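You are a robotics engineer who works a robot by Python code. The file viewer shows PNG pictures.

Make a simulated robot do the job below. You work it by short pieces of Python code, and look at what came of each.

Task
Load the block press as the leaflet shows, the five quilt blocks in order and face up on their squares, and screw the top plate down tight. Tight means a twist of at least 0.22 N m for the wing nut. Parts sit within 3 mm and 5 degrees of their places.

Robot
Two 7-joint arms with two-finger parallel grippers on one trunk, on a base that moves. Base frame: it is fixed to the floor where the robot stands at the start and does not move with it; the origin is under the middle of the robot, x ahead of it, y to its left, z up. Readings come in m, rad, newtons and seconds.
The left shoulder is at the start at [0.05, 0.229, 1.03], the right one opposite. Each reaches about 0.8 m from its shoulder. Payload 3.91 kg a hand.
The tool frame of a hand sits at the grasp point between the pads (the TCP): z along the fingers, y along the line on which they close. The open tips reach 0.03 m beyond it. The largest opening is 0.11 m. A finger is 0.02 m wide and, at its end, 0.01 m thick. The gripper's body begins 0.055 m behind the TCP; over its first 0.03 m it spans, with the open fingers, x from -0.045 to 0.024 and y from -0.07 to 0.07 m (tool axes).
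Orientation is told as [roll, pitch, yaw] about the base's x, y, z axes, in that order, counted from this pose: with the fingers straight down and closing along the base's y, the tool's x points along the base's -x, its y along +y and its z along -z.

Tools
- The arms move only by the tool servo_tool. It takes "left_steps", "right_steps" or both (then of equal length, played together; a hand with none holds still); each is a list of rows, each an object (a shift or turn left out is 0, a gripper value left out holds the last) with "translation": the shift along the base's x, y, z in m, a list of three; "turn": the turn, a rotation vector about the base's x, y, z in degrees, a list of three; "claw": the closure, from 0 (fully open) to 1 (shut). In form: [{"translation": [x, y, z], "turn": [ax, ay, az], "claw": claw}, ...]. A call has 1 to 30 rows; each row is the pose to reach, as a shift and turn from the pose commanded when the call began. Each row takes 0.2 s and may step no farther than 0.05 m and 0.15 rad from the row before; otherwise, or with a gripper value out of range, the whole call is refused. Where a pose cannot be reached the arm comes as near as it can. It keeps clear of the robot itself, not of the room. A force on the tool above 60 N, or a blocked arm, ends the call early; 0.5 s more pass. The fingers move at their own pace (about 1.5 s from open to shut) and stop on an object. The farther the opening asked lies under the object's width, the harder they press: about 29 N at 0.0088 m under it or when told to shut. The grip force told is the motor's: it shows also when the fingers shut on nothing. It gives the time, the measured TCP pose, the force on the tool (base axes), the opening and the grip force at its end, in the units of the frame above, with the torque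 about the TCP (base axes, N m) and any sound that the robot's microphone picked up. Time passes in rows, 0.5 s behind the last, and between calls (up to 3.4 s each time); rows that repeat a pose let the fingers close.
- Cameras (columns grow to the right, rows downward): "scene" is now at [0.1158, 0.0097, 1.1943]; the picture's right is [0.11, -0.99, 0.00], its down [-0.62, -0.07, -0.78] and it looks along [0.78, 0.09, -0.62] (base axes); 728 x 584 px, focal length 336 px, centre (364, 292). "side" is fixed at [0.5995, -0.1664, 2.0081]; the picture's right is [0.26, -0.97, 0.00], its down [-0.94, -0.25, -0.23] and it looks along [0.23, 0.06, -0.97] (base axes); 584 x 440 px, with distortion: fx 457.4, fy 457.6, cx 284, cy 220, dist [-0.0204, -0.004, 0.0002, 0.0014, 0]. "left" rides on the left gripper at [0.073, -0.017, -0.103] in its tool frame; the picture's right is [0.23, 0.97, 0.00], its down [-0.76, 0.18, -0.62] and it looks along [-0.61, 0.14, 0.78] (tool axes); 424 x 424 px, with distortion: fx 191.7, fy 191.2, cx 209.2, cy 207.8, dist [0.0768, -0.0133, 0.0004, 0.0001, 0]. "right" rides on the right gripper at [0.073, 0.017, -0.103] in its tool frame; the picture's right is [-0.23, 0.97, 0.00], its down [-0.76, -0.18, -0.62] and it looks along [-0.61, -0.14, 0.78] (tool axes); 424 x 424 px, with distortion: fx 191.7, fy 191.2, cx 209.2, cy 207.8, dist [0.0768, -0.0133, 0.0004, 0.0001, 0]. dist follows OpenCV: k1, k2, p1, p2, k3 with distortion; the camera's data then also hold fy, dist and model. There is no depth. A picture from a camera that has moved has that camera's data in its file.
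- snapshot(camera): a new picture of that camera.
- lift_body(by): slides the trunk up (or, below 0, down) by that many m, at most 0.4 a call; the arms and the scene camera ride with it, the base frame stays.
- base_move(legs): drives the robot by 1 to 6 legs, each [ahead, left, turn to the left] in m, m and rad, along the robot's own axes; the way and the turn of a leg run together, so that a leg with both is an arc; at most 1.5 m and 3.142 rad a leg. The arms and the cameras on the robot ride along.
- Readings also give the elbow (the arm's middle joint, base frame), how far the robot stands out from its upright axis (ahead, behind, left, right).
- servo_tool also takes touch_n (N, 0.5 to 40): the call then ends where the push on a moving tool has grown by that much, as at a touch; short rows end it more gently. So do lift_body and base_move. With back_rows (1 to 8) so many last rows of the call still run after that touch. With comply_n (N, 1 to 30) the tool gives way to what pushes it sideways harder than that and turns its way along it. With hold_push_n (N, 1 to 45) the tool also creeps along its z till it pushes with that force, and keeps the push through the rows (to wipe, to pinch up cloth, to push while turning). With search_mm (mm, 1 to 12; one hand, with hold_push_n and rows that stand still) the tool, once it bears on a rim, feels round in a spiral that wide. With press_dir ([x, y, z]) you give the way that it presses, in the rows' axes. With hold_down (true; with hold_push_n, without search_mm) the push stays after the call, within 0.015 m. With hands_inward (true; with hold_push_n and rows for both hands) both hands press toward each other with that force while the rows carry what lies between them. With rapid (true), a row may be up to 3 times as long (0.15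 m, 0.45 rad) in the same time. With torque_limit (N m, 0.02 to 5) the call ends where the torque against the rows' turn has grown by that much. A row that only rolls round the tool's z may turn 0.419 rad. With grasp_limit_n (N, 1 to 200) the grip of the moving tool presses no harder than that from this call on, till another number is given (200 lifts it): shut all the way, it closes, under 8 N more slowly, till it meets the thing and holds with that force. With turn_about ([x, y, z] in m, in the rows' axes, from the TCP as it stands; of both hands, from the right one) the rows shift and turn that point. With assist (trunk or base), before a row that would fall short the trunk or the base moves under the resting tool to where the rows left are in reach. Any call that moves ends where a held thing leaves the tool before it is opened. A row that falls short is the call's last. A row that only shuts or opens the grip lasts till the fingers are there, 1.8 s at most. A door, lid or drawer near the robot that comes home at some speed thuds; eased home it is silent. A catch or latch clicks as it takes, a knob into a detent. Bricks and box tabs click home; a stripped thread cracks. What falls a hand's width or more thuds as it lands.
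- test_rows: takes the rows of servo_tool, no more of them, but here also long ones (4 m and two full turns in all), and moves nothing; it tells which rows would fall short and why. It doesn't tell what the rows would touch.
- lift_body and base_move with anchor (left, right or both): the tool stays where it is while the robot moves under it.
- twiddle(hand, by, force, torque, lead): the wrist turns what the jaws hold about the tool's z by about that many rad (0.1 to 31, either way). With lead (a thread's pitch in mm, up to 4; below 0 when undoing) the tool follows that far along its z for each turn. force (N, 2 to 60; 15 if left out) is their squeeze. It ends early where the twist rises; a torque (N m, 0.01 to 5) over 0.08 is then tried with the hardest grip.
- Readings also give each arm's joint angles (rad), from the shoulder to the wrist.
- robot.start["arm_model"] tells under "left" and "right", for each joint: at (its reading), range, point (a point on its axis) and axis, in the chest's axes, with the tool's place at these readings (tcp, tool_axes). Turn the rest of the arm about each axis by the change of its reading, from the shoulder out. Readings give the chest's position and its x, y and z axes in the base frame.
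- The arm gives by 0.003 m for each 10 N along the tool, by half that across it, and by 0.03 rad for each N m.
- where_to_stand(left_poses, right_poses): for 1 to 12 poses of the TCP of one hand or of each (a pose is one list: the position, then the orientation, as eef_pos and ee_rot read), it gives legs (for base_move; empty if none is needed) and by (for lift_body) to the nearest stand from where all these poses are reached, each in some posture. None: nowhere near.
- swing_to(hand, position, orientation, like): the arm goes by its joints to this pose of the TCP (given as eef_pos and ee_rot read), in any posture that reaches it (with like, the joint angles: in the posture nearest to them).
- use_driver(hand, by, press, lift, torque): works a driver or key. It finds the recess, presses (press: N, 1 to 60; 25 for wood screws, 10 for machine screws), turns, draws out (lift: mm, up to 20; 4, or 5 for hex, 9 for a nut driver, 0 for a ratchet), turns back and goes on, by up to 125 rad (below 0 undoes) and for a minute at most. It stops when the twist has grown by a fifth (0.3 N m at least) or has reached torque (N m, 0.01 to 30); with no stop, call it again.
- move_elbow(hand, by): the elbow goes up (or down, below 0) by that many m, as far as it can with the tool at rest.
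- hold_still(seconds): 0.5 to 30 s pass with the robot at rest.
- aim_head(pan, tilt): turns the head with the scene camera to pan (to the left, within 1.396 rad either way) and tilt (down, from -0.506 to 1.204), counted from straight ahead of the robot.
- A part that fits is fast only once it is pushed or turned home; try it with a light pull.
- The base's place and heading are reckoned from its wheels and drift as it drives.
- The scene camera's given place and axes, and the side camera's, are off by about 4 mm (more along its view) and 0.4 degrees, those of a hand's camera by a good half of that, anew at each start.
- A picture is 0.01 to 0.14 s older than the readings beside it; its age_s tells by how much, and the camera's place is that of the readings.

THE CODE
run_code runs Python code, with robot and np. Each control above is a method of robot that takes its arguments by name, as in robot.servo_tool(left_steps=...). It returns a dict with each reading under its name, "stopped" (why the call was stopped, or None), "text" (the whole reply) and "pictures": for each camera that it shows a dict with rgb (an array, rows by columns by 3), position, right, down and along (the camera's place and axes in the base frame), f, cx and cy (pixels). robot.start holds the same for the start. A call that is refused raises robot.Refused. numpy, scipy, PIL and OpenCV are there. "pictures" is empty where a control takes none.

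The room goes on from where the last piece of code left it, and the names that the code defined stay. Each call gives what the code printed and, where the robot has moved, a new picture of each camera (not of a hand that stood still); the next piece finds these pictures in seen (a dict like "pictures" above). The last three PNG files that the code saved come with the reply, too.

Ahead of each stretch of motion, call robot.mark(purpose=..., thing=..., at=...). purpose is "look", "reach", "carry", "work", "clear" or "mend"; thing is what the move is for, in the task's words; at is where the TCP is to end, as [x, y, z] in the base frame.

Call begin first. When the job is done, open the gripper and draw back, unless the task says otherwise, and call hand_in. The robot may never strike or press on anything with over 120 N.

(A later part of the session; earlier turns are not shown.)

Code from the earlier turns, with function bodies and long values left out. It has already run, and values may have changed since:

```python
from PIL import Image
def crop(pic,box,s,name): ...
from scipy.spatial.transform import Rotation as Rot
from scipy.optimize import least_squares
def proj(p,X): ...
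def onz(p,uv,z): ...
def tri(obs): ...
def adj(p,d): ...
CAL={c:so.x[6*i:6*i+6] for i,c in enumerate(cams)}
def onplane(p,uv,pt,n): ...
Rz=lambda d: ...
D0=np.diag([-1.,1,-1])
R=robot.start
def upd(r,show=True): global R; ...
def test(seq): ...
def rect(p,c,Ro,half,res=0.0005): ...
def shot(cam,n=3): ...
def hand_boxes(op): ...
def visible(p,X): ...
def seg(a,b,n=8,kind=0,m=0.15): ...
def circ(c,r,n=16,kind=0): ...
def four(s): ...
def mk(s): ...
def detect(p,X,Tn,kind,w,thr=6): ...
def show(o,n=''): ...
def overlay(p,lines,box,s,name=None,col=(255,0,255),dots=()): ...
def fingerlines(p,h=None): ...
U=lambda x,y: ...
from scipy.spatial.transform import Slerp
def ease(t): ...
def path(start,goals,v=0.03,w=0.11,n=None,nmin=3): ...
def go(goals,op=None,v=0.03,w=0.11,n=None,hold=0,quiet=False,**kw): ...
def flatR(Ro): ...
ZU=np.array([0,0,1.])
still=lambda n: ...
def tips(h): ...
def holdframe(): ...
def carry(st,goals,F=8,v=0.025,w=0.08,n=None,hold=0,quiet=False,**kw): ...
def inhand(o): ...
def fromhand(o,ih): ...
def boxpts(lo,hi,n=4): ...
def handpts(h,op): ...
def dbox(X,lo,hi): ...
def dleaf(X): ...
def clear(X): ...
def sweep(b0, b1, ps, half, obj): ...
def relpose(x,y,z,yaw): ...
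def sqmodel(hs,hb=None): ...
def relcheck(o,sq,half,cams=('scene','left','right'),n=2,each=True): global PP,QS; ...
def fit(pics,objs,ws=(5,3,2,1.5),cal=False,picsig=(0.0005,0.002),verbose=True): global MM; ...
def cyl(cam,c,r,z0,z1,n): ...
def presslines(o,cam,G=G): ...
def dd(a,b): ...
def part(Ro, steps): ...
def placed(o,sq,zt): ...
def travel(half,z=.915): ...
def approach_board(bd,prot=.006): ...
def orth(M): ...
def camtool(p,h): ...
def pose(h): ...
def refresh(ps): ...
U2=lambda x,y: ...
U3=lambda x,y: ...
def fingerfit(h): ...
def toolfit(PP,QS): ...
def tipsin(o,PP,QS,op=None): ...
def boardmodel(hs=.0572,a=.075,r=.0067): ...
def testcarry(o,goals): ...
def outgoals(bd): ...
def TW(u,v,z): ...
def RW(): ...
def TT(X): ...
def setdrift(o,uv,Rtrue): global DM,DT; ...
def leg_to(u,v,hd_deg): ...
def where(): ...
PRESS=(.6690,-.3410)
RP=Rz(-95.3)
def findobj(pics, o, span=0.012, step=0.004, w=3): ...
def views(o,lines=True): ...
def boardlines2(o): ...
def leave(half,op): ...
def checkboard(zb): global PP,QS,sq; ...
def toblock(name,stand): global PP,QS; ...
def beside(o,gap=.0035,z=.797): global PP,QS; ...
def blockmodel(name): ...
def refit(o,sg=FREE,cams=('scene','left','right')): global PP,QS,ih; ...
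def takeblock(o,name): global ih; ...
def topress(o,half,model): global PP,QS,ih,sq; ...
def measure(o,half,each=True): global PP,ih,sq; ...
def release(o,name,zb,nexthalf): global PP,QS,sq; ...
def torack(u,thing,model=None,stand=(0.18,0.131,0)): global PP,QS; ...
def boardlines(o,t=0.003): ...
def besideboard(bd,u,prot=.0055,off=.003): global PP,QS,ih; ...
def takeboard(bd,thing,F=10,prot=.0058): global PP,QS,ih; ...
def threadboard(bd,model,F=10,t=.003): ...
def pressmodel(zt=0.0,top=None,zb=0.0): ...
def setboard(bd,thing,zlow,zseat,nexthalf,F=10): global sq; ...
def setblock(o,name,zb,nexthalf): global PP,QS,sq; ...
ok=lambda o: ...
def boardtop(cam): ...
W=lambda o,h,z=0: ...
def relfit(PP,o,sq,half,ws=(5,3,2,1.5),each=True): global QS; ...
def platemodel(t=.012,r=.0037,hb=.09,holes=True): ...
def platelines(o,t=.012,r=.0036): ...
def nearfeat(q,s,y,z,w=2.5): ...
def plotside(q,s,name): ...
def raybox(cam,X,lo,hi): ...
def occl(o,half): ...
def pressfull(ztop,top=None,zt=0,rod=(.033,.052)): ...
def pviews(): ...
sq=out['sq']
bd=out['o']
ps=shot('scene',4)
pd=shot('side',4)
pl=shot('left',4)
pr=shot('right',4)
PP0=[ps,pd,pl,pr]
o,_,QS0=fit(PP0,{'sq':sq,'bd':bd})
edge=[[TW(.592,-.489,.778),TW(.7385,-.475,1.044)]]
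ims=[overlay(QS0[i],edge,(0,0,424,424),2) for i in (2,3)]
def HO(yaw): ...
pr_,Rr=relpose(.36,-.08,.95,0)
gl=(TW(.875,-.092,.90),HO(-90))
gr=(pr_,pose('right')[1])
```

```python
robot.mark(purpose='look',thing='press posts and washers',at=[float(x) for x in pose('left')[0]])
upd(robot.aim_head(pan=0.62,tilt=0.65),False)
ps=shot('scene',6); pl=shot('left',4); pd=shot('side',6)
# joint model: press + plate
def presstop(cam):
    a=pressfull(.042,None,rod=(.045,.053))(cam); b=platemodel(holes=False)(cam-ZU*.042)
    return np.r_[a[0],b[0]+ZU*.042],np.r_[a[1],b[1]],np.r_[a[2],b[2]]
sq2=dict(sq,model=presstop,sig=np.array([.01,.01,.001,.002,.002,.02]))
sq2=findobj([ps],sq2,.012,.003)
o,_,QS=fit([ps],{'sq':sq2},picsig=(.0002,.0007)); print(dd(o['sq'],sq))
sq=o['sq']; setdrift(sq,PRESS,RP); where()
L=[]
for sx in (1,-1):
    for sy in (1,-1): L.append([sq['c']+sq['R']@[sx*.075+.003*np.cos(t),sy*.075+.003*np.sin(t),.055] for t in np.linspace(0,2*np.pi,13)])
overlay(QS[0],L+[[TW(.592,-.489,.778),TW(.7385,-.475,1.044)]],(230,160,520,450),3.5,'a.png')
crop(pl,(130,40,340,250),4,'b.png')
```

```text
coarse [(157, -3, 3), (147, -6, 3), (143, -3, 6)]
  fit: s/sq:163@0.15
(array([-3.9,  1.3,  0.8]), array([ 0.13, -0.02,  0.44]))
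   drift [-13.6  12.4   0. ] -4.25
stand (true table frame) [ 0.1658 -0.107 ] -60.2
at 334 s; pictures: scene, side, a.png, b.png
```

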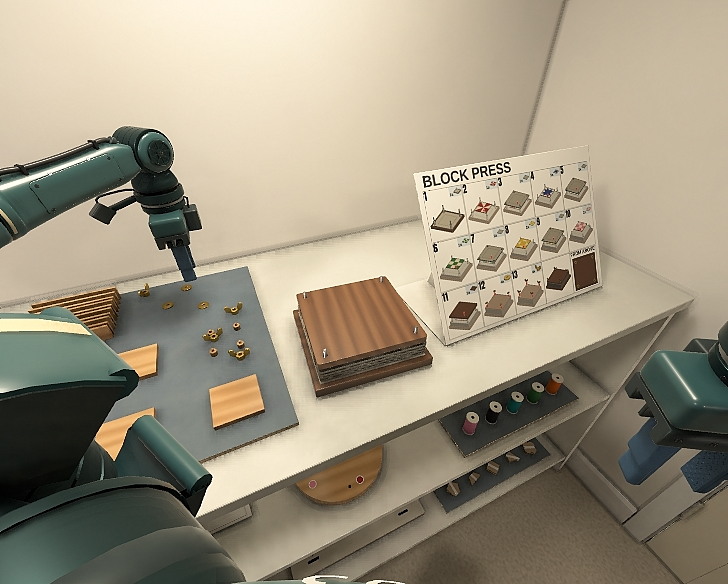

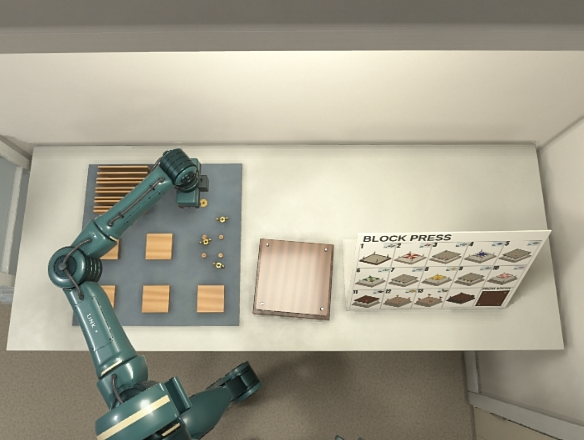

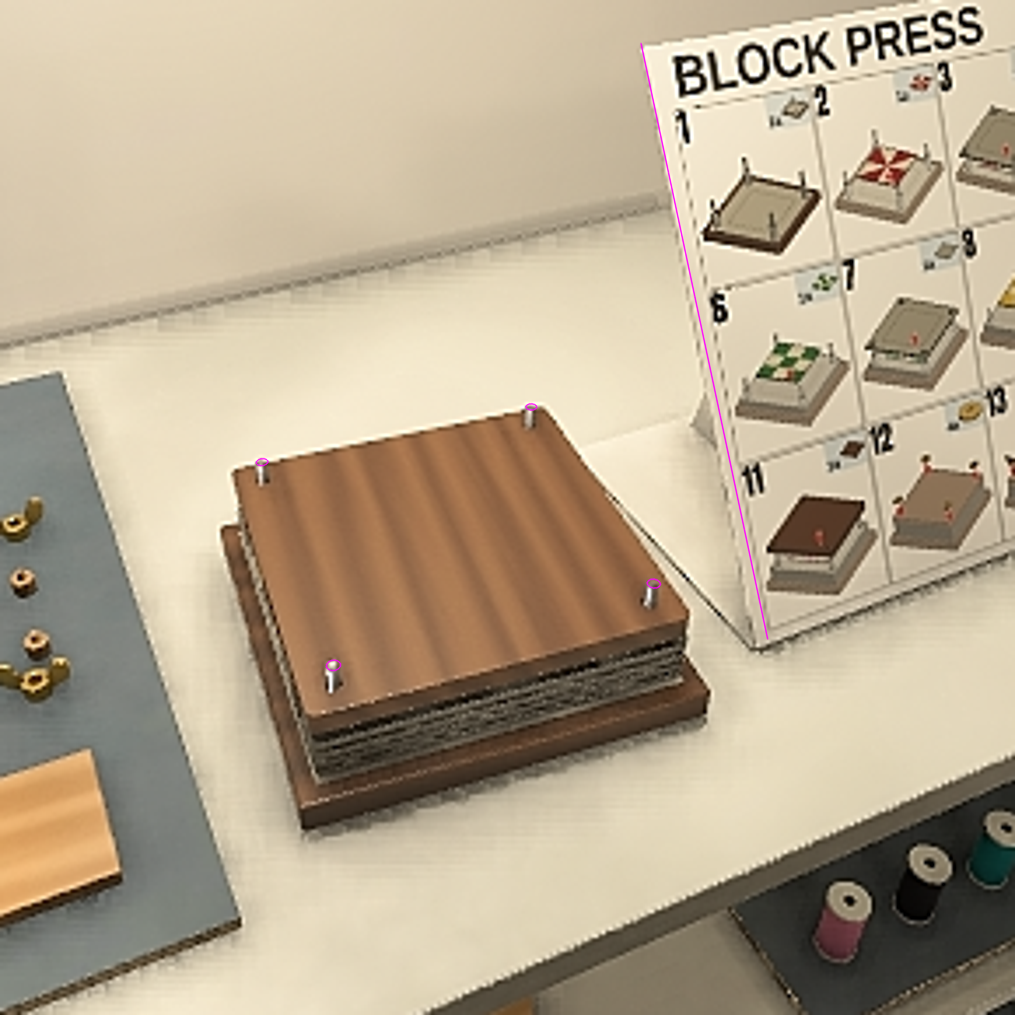

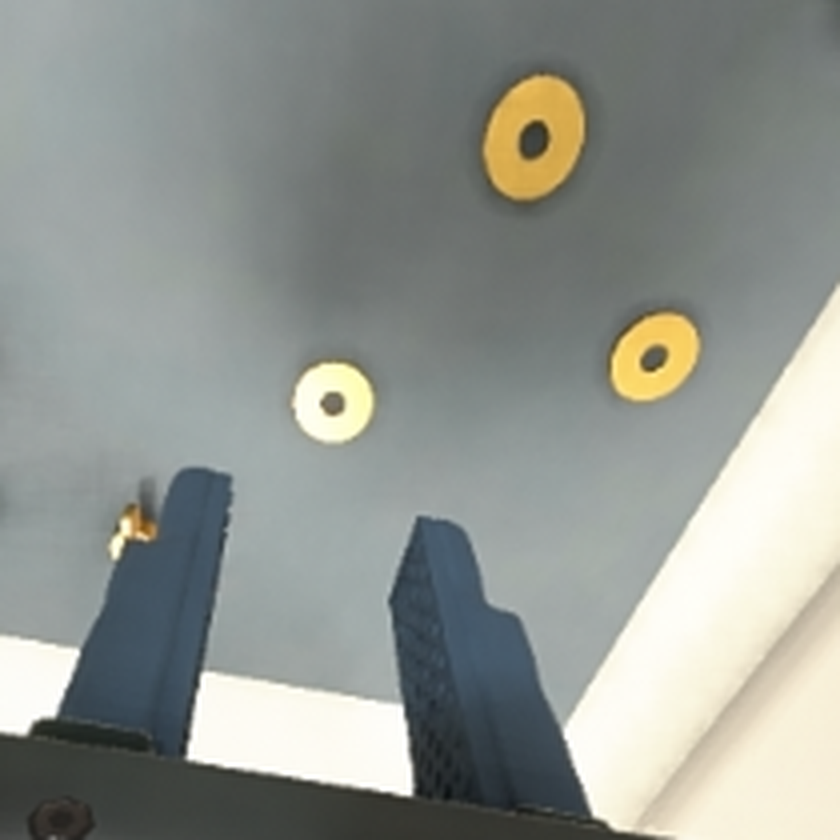

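```python
def ringfit(q,c,r,n=ZU,w=(4,2,1.5),N=40,keep=None,thr=5,fixr=False):
    """circle of radius r in plane through c with normal n; returns centre, radius, count, rms(mm)"""
    e1=np.cross(n,[0,1.,0]); e1/=np.linalg.norm(e1); e2=np.cross(n,e1); a=np.arange(N)*2*np.pi/N; c=np.array(c,float)
    D=np.outer(np.cos(a),e1)+np.outer(np.sin(a),e2); Tn=np.outer(-np.sin(a),e1)+np.outer(np.cos(a),e2)
    for ww in w:
        X=c+r*D; idx,uv,nn=detect(q,X,Tn,np.zeros(N,int),ww,thr)
        if keep is not None and len(idx): k=keep(X[idx]); idx,uv,nn=idx[k],uv[k],nn[k]
        if len(idx)<5: return c,r,0,9.
        P=np.array([onplane(q,u,c,n) for u in uv])-c; P=np.c_[P@e1,P@e2]
        f=lambda x: np.hypot(P[:,0]-x[0],P[:,1]-x[1])-(r if fixr else x[2])
        s=least_squares(f,[0,0,r],loss='cauchy',f_scale=2e-4,x_scale=1e-3)
        c=c+s.x[0]*e1+s.x[1]*e2; res=np.median(np.abs(f(s.x)))*1000; r=r if fixr else s.x[2]
    return c,r,len(idx),res
ql=adj(pl,CAL['left']); qs=QS[0]; qsn=dict(qs,hands={}); WP={}
for k,uv in dict(w3=(212.8,140.3),w2=(263.0,74.3),w1=(293.0,129.0)).items():
    c=onz(ql,uv,.7885); c,r,n,e=ringfit(ql,c,.011); c2,r2,n2,e2=ringfit(ql,c,.0033,w=(1.5,1.2),N=20)
    c3,r3,n3,e3=ringfit(qsn,c,r,w=(2.5,1.5),fixr=True)
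    X,er=tri([(ql,proj(ql,c)),(qs,proj(qs,c3))])
    print(k,TT(c).round(4),round(r*1000,2),n,round(e,2),'hole',((c2-c)*1000).round(2),round(r2*1000,2),'scene',((c3-c)@RW()*1000).round(1),n3,'tri',TT(X).round(4),er); WP[k]=c
```

```text
w3 [ 0.8808 -0.0912  0.7885] 10.8 40 0.05 hole [-0.07 -0.04  0.  ] 3.27 scene [ 0.  -0.9  0. ] 39 tri [ 0.881  -0.0917  0.7881] [array([0.1, 0.4]), array([-0.2,  0.1])]
w2 [ 0.9111 -0.0254  0.7885] 10.83 40 0.03 hole [ 0.02 -0.02  0.  ] 3.38 scene [0.5 0.1 0. ] 37 tri [ 0.911  -0.0254  0.7889] [array([-0.,  0.]), array([-0.,  0.])]
w1 [ 0.9608 -0.0621  0.7885] 10.79 40 0.05 hole [-0.04  0.01  0.  ] 3.32 scene [ 0.2 -0.8  0. ] 40 tri [ 0.9611 -0.0625  0.7882] [array([-0. ,  0.4]), array([-0.1,  0.1])]
at 334 s; pictures: none, as the robot has not moved
```

```python
H='left'
def G1(p,O,**kw): return go([{H:(np.array(p,float),O)}],**kw)
def at(p,z): return np.array([p[0],p[1],z])
def st(n=''):
    p,O=pose(H); print(n,'t',R['clock'],'stop',R['stopped'],'tcp',TT(p).round(4),'rpy',np.round(Rot.from_matrix(RW().T@O@D0.T).as_euler('xyz',degrees=True),2),'F',R[H+'_wrist_force'],'T',R[H+'_wrist_torque'],'op',R[H+'_opening'],R[H+'_grasp_force'],[l for l in R['text'].split('\n') if l.split(':')[0] not in R or 'sound' in l])
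c=WP['w3']; O=HO(-90)
robot.mark(purpose='reach',thing='first washer',at=[float(x) for x in at(c,.817)])
G1(at(c,.826),O,v=.02,quiet=True); st()
pl=shot('left',3); ql=adj(pl,CAL['left']); c,r,n,e=ringfit(ql,c,.0108); t,Ot=pose(H); print('washer in tool',((c-t)@Ot*1000).round(2),r,n,e)
G1(at(c,.812),O,n=7,touch_n=3,quiet=True); st()
pl=shot('left',4); crop(pl,(150,120,280,250),6,'a.png')
```

```text
miss left [ 1.8  1.  -0.2] [-0.06 -0.11 -0.11]
 t 335.2 stop None tcp [ 0.8826 -0.09    0.8258] rpy [  0.11  -0.05 -90.11] F [-0.5, 0.4, 0.9] T [0.02, -0.01, 0.02] op 0.0337 0.1 []
washer in tool [-0.56 -0.24 37.3 ] 0.010806591689913462 40 0.03936467687972508
   miss left [-2.4 -0.4  5.5] [-0.12 -0.12 -0.12]
 t 337.0 stop stopped in row 7 (left hand): the force on the tool changed by as much as was asked; the commanded pose now lies on the row's line, as far along as the tool got tcp [ 0.88   -0.0912  0.8175] rpy [  0.13  -0.11 -90.12] F [-0.6, -0.2, 0.8] T [0.0, 0.02, -0.02] op 0.0337 0.0 []
at 337 s; pictures: scene, left, side, a.png
```

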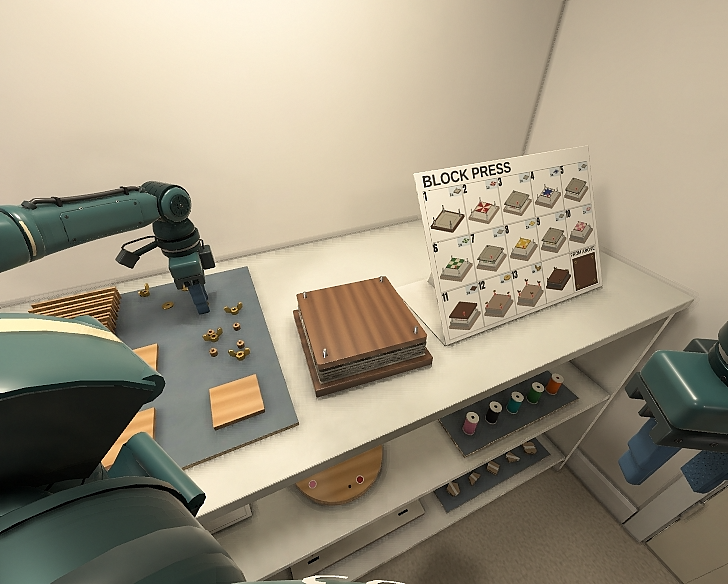

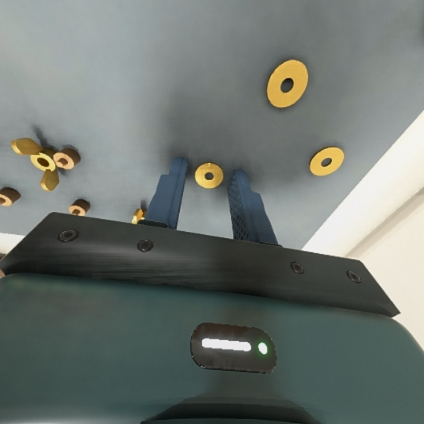

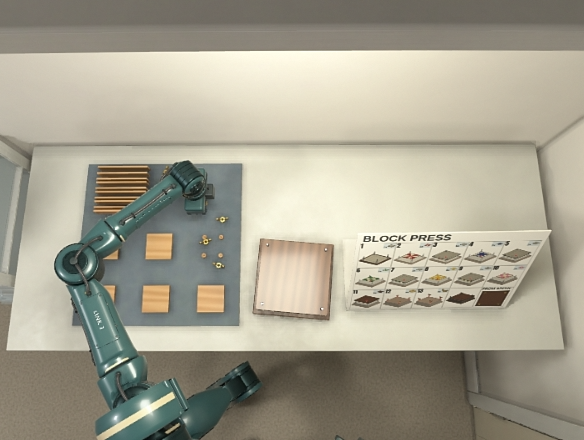

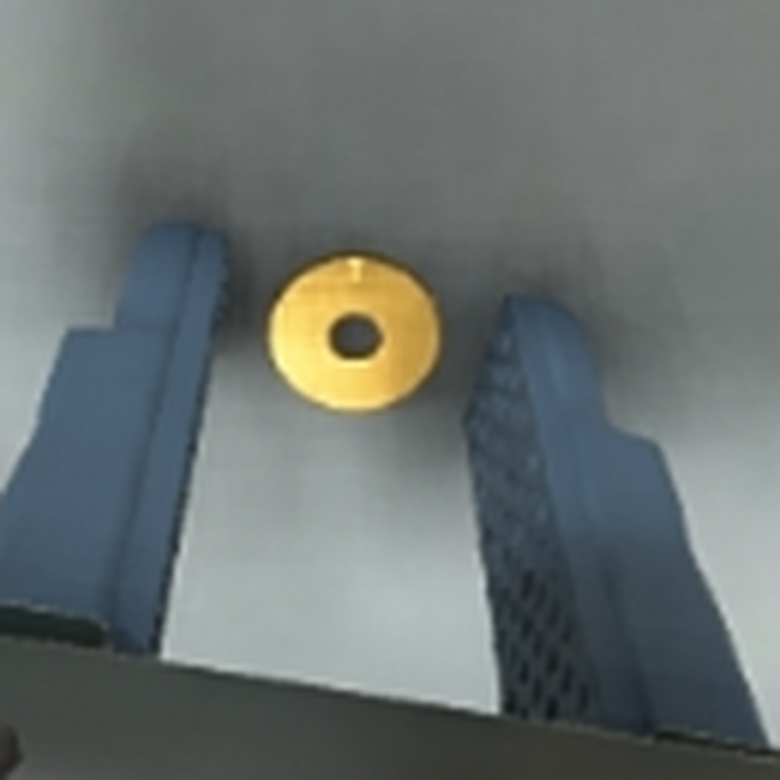

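```python
p,_=pose(H)
G1(p-ZU*.0004,O,n=3,op=0.0,grasp_limit_n=15,hold=4,quiet=True); st('shut')
pl=shot('left',4); a=crop(pl,(170,135,250,215),8,'a.png')
```

```text
miss left [ 1.7 -0.2  0.7] [-0.01  0.09  0.39]
shut t 339.2 stop None tcp [ 0.8818 -0.0913  0.8178] rpy [ -0.09  -0.02 -89.61] F [1.2, 0.1, 2.6] T [-0.01, -0.06, 0.02] op 0.0211 13.0 []
at 339 s; pictures: scene, left, side, a.png
```

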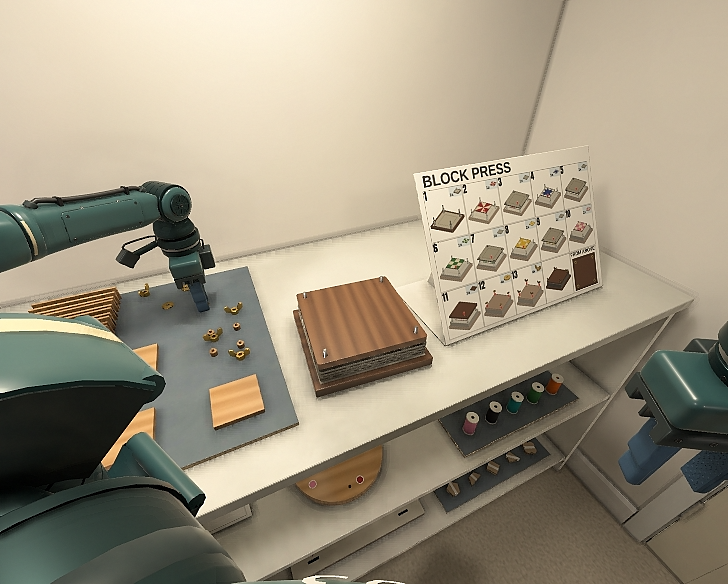

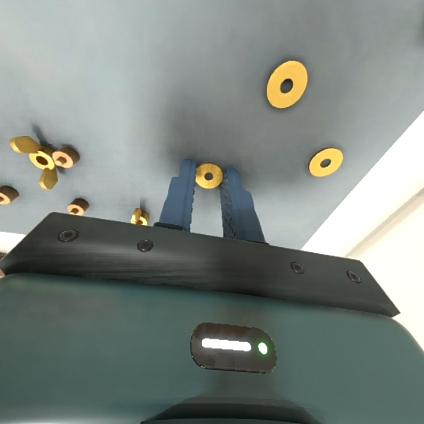

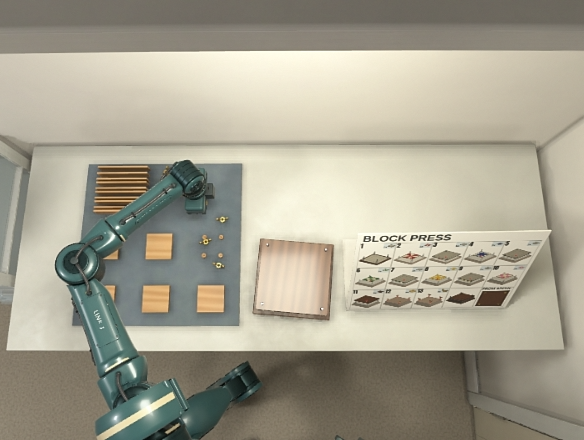

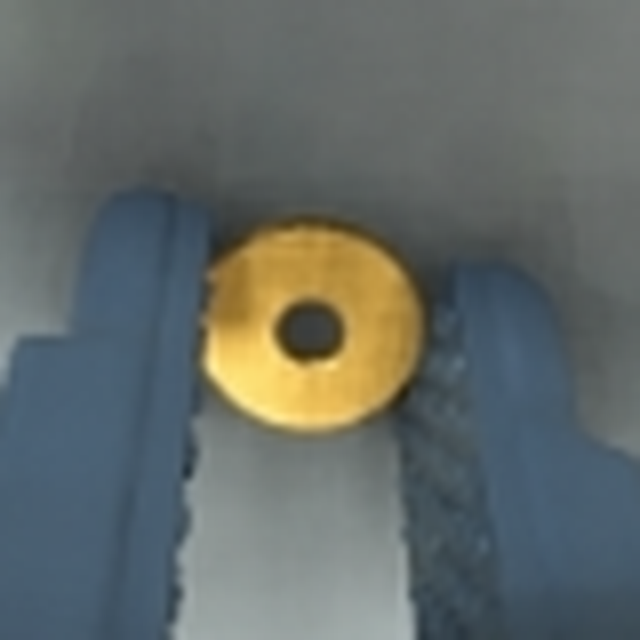

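```python
ROD={k:sq['c']+sq['R']@np.array([a*.075,b*.075,.055]) for k,(a,b) in dict(fl=(-1,-1),fr=(1,-1),br=(1,1),bl=(-1,1)).items()}
print({k:TT(v).round(4) for k,v in ROD.items()})
p,_=pose(H); tg=ROD['bl']
robot.mark(purpose='carry',thing='first washer to back left post',at=[float(x) for x in at(tg,.872)])
go([{H:(at(p,.84),O)},{H:(at(p+(tg-p)*.25,.90),O)},{H:(at(p+(tg-p)*.7,.92),O)},{H:(at(tg,.917),O)}],v=.022,quiet=True); st()
pl=shot('left',6); ps=shot('scene',6); crop(pl,(150,100,270,220),8,'a.png')
```

```text
{'fl': array([ 0.6011, -0.2594,  0.8531]), 'fr': array([ 0.5872, -0.4088,  0.853 ]), 'br': array([ 0.7366, -0.4226,  0.8534]), 'bl': array([ 0.7505, -0.2732,  0.8535])}
   miss left [-1.9 -0.8 -0.3] [ 0.16  0.31 -0.27]
 t 343.0 stop None tcp [ 0.7486 -0.2742  0.9167] rpy [ -0.32   0.13 -90.27] F [-0.2, 0.7, 0.2] T [0.02, 0.03, 0.03] op 0.0211 12.8 []
at 343 s; pictures: scene, left, side, a.png
```

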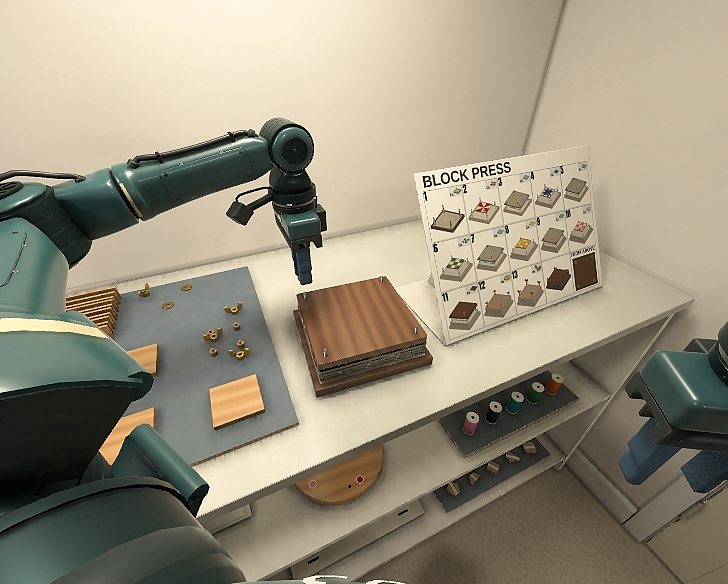

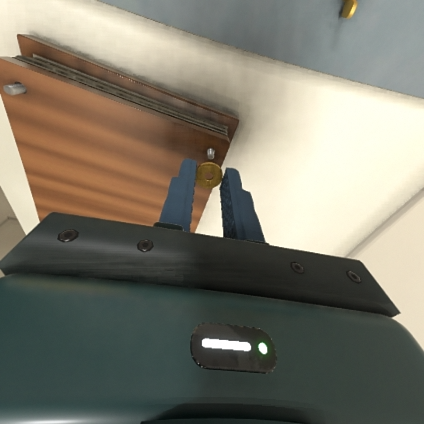

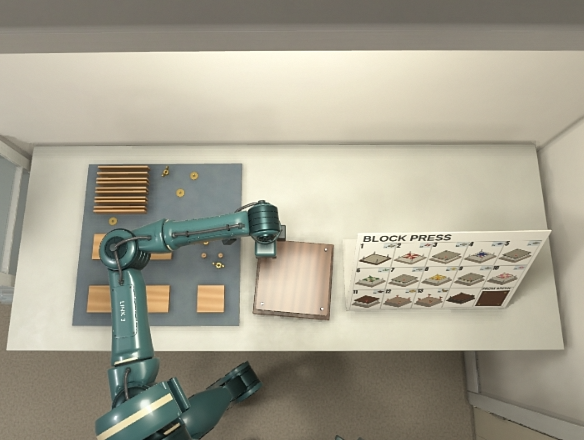

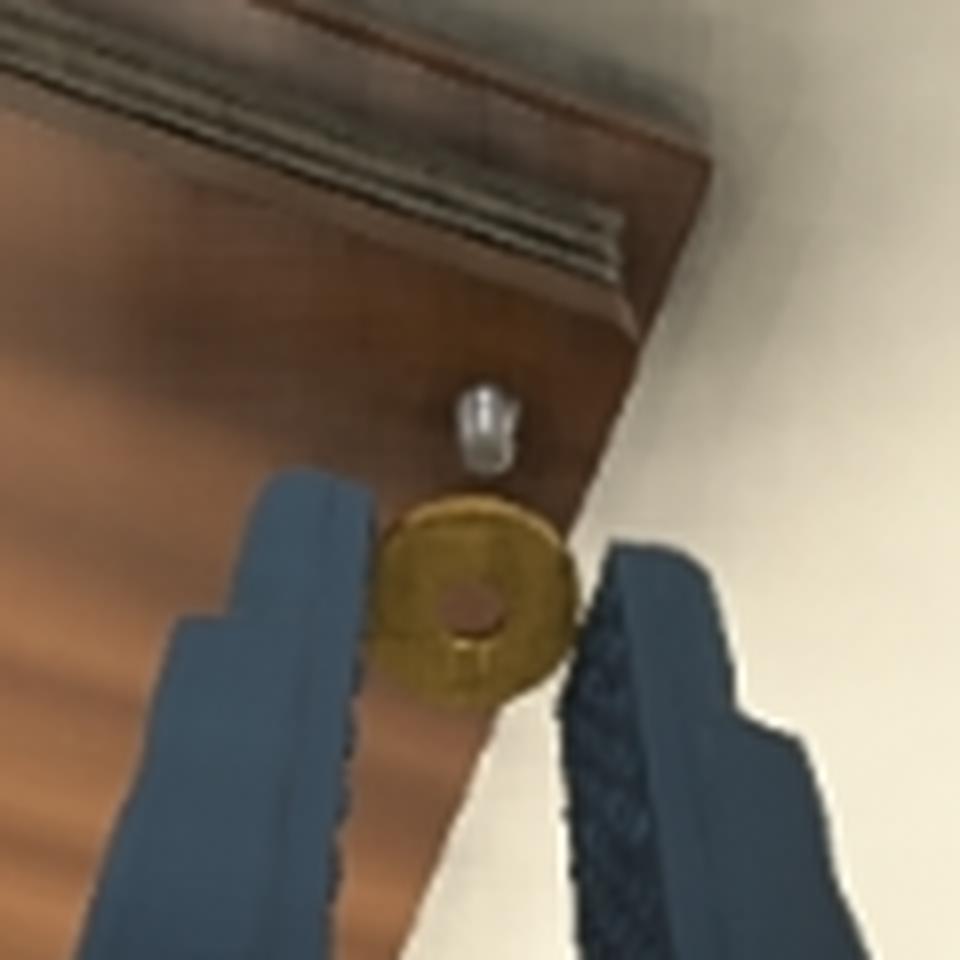

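```python
sq['sig']=np.array([.001,.001,.001,.002,.002,.003])
def locate(n=4,masks=None,verbose=True):
    """press pose relative to the hand camera: returns picture, adjusted picture, tool pose consistent with sq"""
    pl=shot(H,n); ob=dict(sq,sig=np.array([1e-5]*3+[1e-5]*3))
    t0,O0=pose(H)
    def m(q,X):
        cam=(q['position']-t0)@O0; Y=(X-t0)@O0
        return ~raybox(cam,Y,(-.0125,-.0125,.026),(.0125,.0125,.032)) if masks is None else masks(cam,Y)
    ob['mask']=m
    o,_,Q=fit([pl],{'sq':ob},picsig=(.0015,.002),verbose=verbose,ws=(4,2.5,1.5))
    t,O=toolfit([pl],Q)[H]
    if verbose: print('   tool by picture - by reading',((t-t0)@RW()*1000).round(2),np.degrees(Rot.from_matrix(O@O0.T).as_rotvec()@RW()).round(2))
    return pl,Q[0],t,O
pl,q,t,Ot=locate(6)
wc,r,n,e=ringfit(q,t+Ot@[0,0,.0285],.0108,n=-Ot[:,2],w=(2.5,1.5)); hc,r2,n2,e2=ringfit(q,wc,.0033,n=-Ot[:,2],w=(1.5,1.2),N=20,thr=3)
print('washer',((wc-t)@Ot*1000).round(2),r,n,e,'hole',((hc-t)@Ot*1000).round(2),r2,n2,e2)
print('rod in tool',((ROD['bl']-t)@Ot*1000).round(2))
def C(c,r,n=ZU):
    e1=np.cross(n,[0,1.,0]); e1/=np.linalg.norm(e1); e2=np.cross(n,e1); return [c+r*(np.cos(a)*e1+np.sin(a)*e2) for a in np.linspace(0,2*np.pi,25)]
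im=overlay(q,[C(ROD['bl'],.003),C(ROD['bl']-ZU*.013,.003),C(wc,r),C(hc,r2)],(185,135,235,195),14)
im2=np.array(crop(pl,(185,135,235,195),14,'b.png')); Image.fromarray(np.hstack([im,im2])).save('a.png')
crop(ps,(280,250,330,310),14,'b.png')
```

```text
fit: l/sq:96@0.27
   tool by picture - by reading [ 0.41 -0.71 -2.21] [-0.08 -0.09  0.05]
washer [ 1.1  -0.07 28.5 ] 0.01132963400954119 18 0.0595458022458837 hole [ 0.75  0.03 28.5 ] 0.0031761399295819684 17 0.04313484322507723
rod in tool [ 1.61  1.66 61.05]
at 343 s; pictures: a.png, b.png
```

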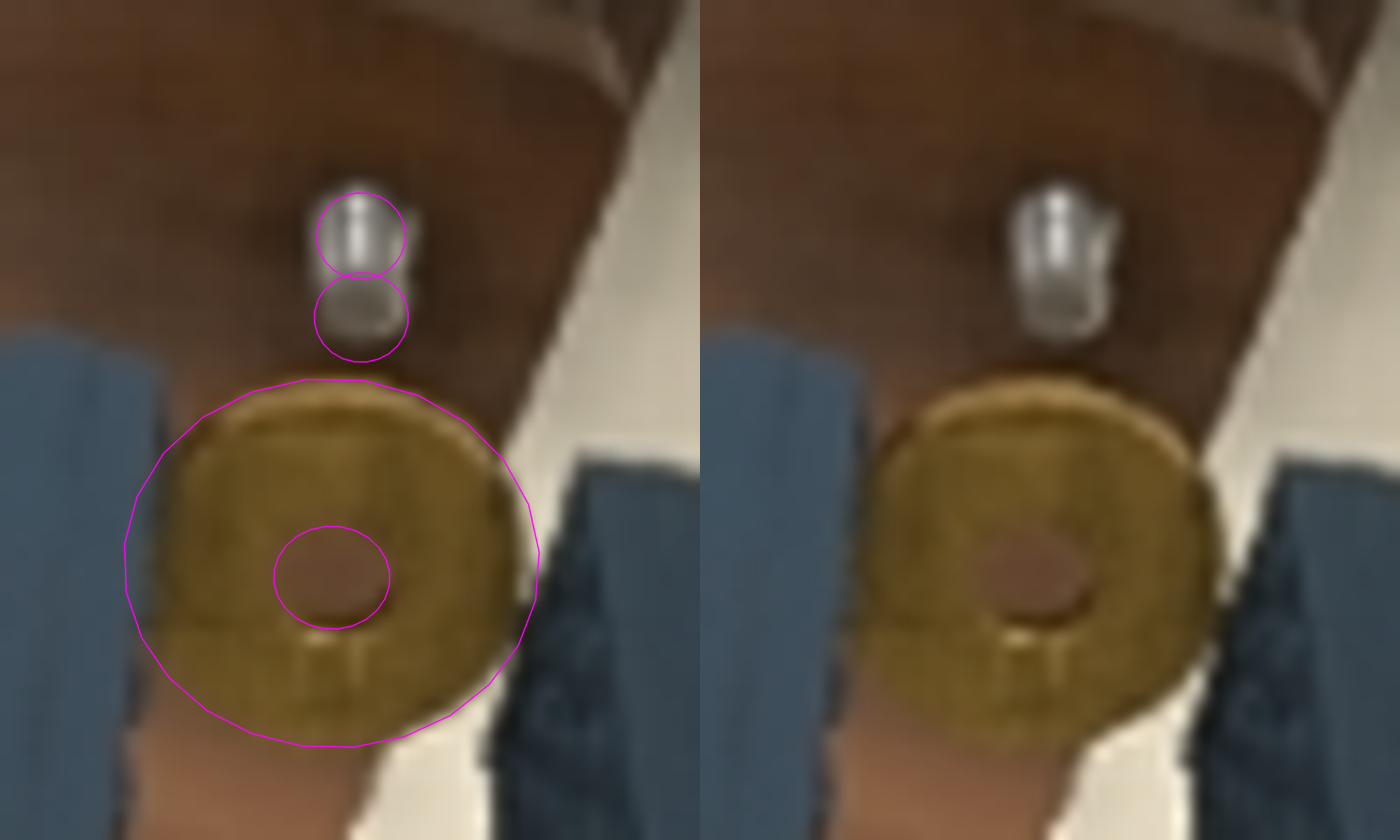

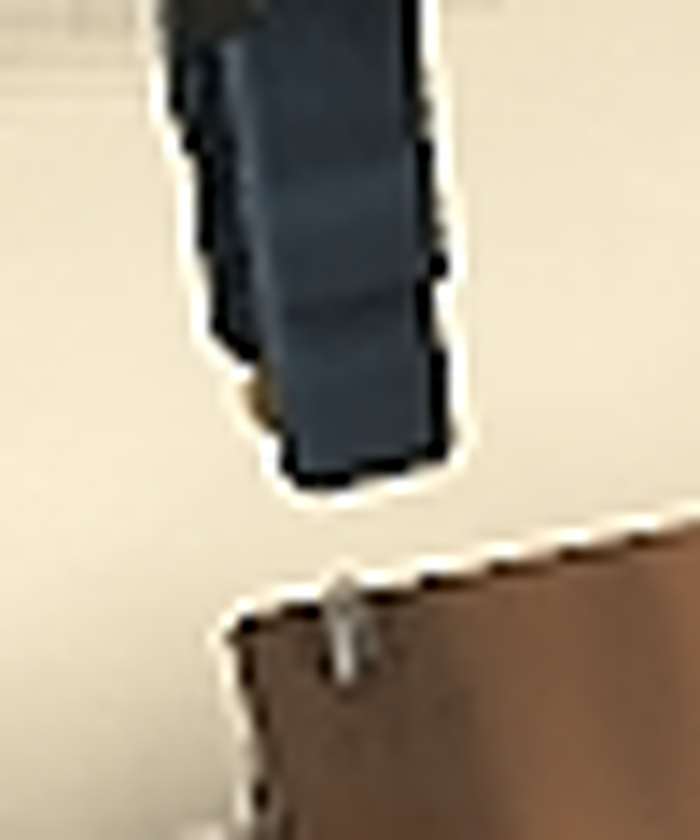

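```python
def rel(d,turn=(0,0,0),n=3,claw=None,hold=0,**kw):
    """shift d (base axes) from the commanded pose, eased"""
    s=np.arange(1,n+1)/n; s=0.5*s+0.5*ease(s); s[-1]=1
    rows=[dict(translation=[float(x) for x in np.array(d)*k],turn=[float(x) for x in np.array(turn)*k],**({} if claw is None else {'claw':claw})) for k in list(s)+[1]*hold]
    return upd(robot.servo_tool(**{H+'_steps':rows},**kw),False)
d=Ot@(np.array([1.9,1.55,61.05])-[.45,.03,61.05])/1000; 
d=(ROD['bl']+Ot@[.0003,-.0001,0])-(t+Ot@[.00045,.00003,.0292]); d[2]=-.028; print(d@RW()*1000)
rel(d,n=5); st()
pl,q,t,Ot=locate(6); print('rod in tool',((ROD['bl']-t)@Ot*1000).round(2))
def look(q,pl,k,extra=[],box=(187,150,231,198),s=14,name='a.png'):
    im=overlay(q,[C(ROD[k],.003),C(ROD[k]-ZU*.013,.003)]+extra,box,s); im2=np.array(crop(pl,box,s,name)); Image.fromarray(np.hstack([im,im2])).save(name)
look(q,pl,'bl')
```

```text
[  1.405    1.4827 -28.    ]
 t 344.3 stop None tcp [ 0.7513 -0.2726  0.8882] rpy [ -0.28   0.12 -90.27] F [-0.4, -0.6, 0.0] T [-0.03, -0.03, 0.0] op 0.0211 13.3 []
  fit: l/sq:42@0.25
   tool by picture - by reading [-0.08 -0.93 -1.68] [-0.08 -0.05 -0.08]
rod in tool [ 0.24 -0.68 33.02]
at 344 s; pictures: scene, left, side, a.png
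```

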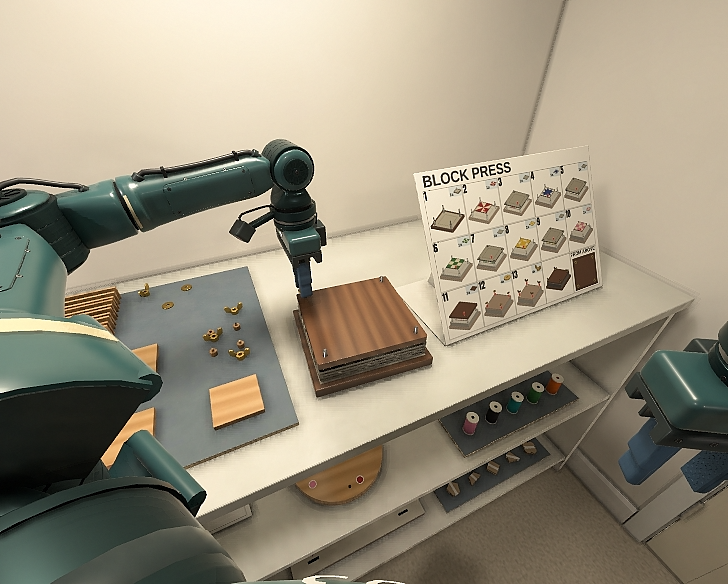

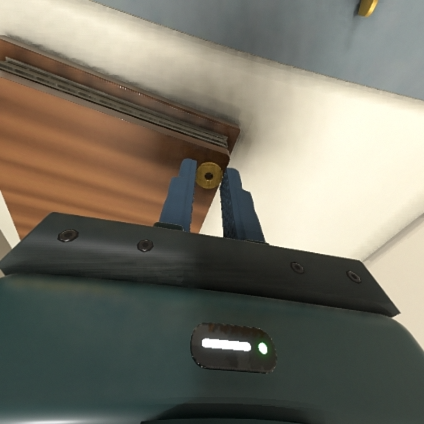

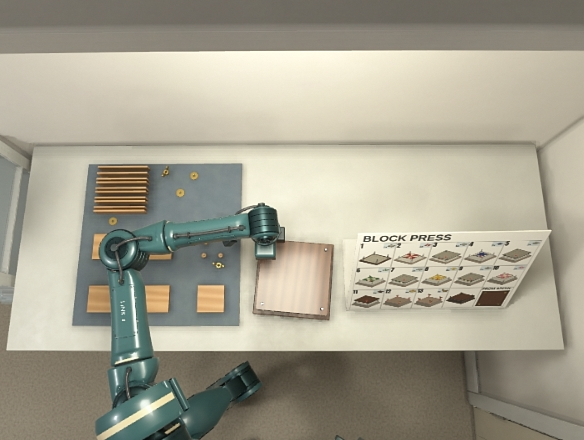

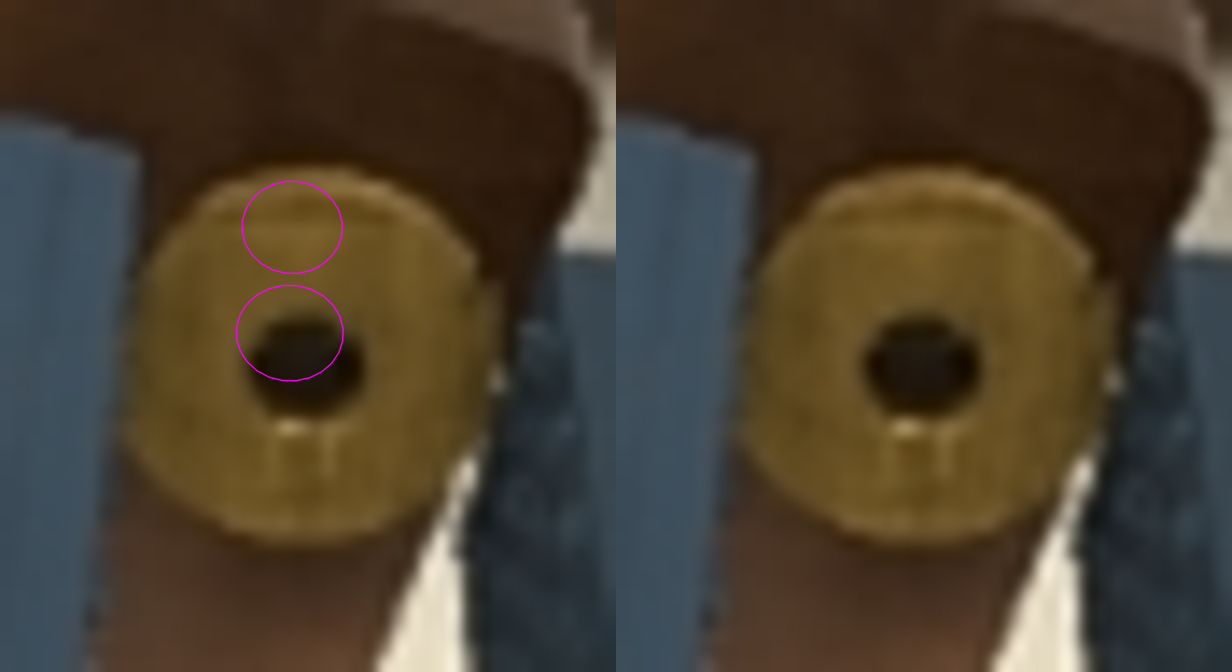

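```python
def down(dxy,zs,claw=None,**kw):
    rows=[dict(translation=[float(dxy[0]),float(dxy[1]),-float(z)]) for z in zs]
    return upd(robot.servo_tool(**{H+'_steps':rows},**kw),False)
z0=pose(H)[0][2]
down(Ot@[0,-.0006,0],np.r_[np.arange(1,8)*.001,np.arange(.009,.0201,.002)],touch_n=2); st(); print('sank',(z0-pose(H)[0][2])*1000)
pl,q,t,Ot=locate(6); print('rod in tool',((ROD['bl']-t)@Ot*1000).round(2)); look(q,pl,'bl')
```

```text
t 347.4 stop stopped in row 13 (left hand): the force on the tool changed by as much as was asked; the commanded pose now lies on the row's line, as far along as the tool got tcp [ 0.7508 -0.2715  0.8738] rpy [ -0.27   0.13 -90.32] F [-0.2, 0.2, 0.6] T [0.0, 0.01, 0.03] op 0.0211 13.1 []
sank 14.41476156871202
  fit: l/sq:43@0.32
   tool by picture - by reading [ 0.25 -1.78 -0.89] [-0.1  -0.06 -0.05]
rod in tool [-0.02 -0.53 19.39]
at 347 s; pictures: scene, left, side, a.png
```

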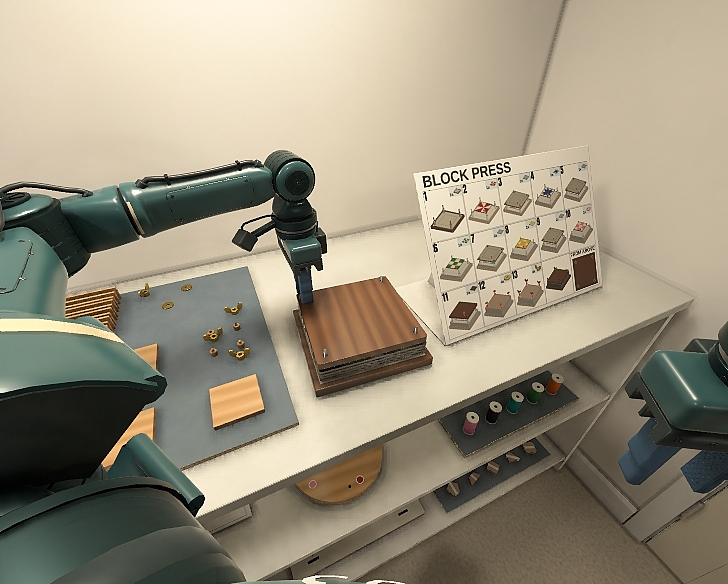

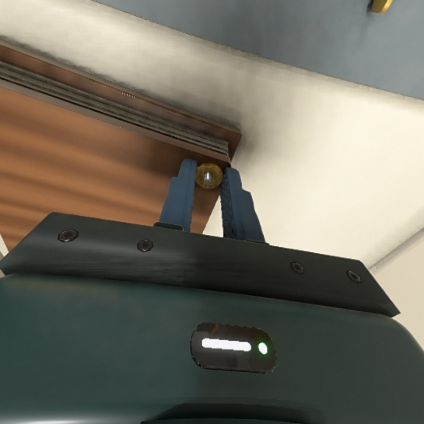

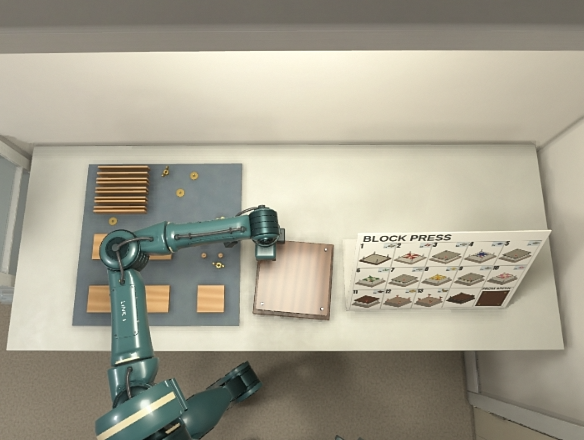

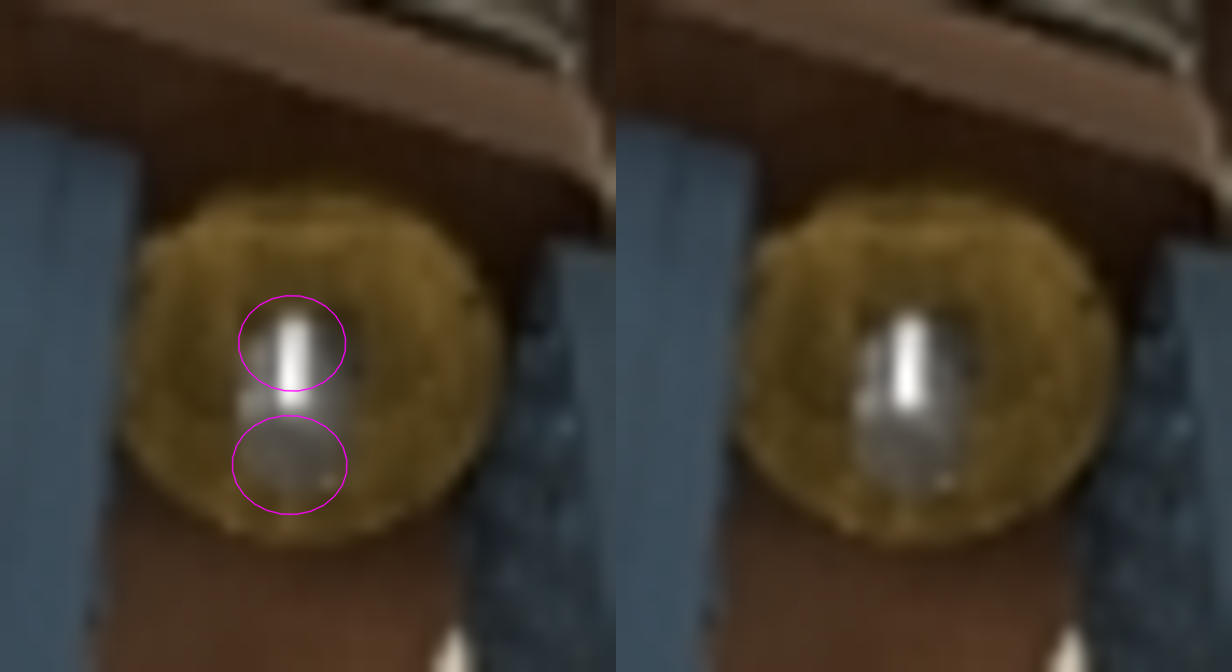

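```python
ZP=pose(H)[0][2]; print(ZP)
def release_to(goal,Og,op=.034,thing='washer',nxt='washer',zup=.905,via=None,op2=None):
    p,O=pose(H)
    robot.mark(purpose='clear',thing=thing,at=[float(x) for x in at(p,zup)])
    rows=[{'claw':1-op/.11}]+[{'translation':[0,0,float((zup-p[2])*k)]} for k in (.2,.6,1)]
    upd(robot.servo_tool(left_steps=rows),False)
    pic=shot(H,3); p,O=pose(H)
    robot.mark(purpose='reach',thing=nxt,at=[float(x) for x in at(goal,.8175)])
    S=Slerp([0,1],Rot.from_matrix([O,Og]))
    W=via or [{H:(at(p+(goal-p)*.45,zup+.003),S(.5).as_matrix())},{H:(at(p+(goal-p)*.9,(zup+goal[2])/2),Og)}]
    go(W+[{H:(goal,Og)}],v=.028,quiet=True,op=op2); st('over')
    return pic
def pinch(c0):
    pl=shot(H,3); q=adj(pl,CAL[H]); c,r,n,e=ringfit(q,at(c0,.7885),.0108,w=(5,2.5,1.5)); t,O=pose(H)
    d=c-(t+O@[0,0,.03]); print('washer off',(d@O*1000).round(2),round(r*1000,2),n,round(e,2))
    assert n>25 and e<.15 and np.linalg.norm(d[:2])<.005
    h=t[2]-.8175
    down(d,np.r_[np.linspace(0,h-.003,4)[1:],h-.003+np.arange(1,6)*.0016],touch_n=3); st('touch')
    assert R['stopped'] and abs(pose(H)[0][2]-.8175)<.003
    rel([0,0,-.0004],n=1,claw=1.,hold=1,grasp_limit_n=15); st('shut')
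pic=release_to(at(WP['w2'],.832),HO(-90),thing='first washer',nxt='second washer')
pinch(WP['w2'])
pl=shot(H,4); Image.fromarray(np.hstack([np.array(crop(pic,(170,125,250,205),8,'a.png')),np.array(crop(pl,(170,135,250,215),8,'a.png'))])).save('a.png')
```

```text
0.8737521442917122
   miss left [ 0.1 -0.5 -0.5] [-0.17  0.11  0.32]
over t 352.2 stop None tcp [ 0.9112 -0.0259  0.8315] rpy [ -0.1   -0.18 -89.68] F [0.2, -0.4, 0.1] T [-0.02, -0.01, -0.01] op 0.034 0.0 []
washer off [-0.03  1.05 13.  ] 10.74 40 0.04
touch t 354.3 stop stopped in row 8 (left hand): the force on the tool changed by as much as was asked; the commanded pose now lies on the row's line, as far along as the tool got tcp [ 0.9114 -0.0257  0.8166] rpy [  0.05  -0.19 -89.83] F [0.3, 0.4, 0.0] T [0.0, 0.01, 0.01] op 0.034 0.0 []
shut t 355.9 stop None tcp [ 0.9117 -0.0256  0.8165] rpy [  0.07  -0.1  -89.76] F [-0.8, 0.6, 3.0] T [0.03, 0.06, 0.02] op 0.0213 12.9 []
at 356 s; pictures: scene, left, side, a.png
```

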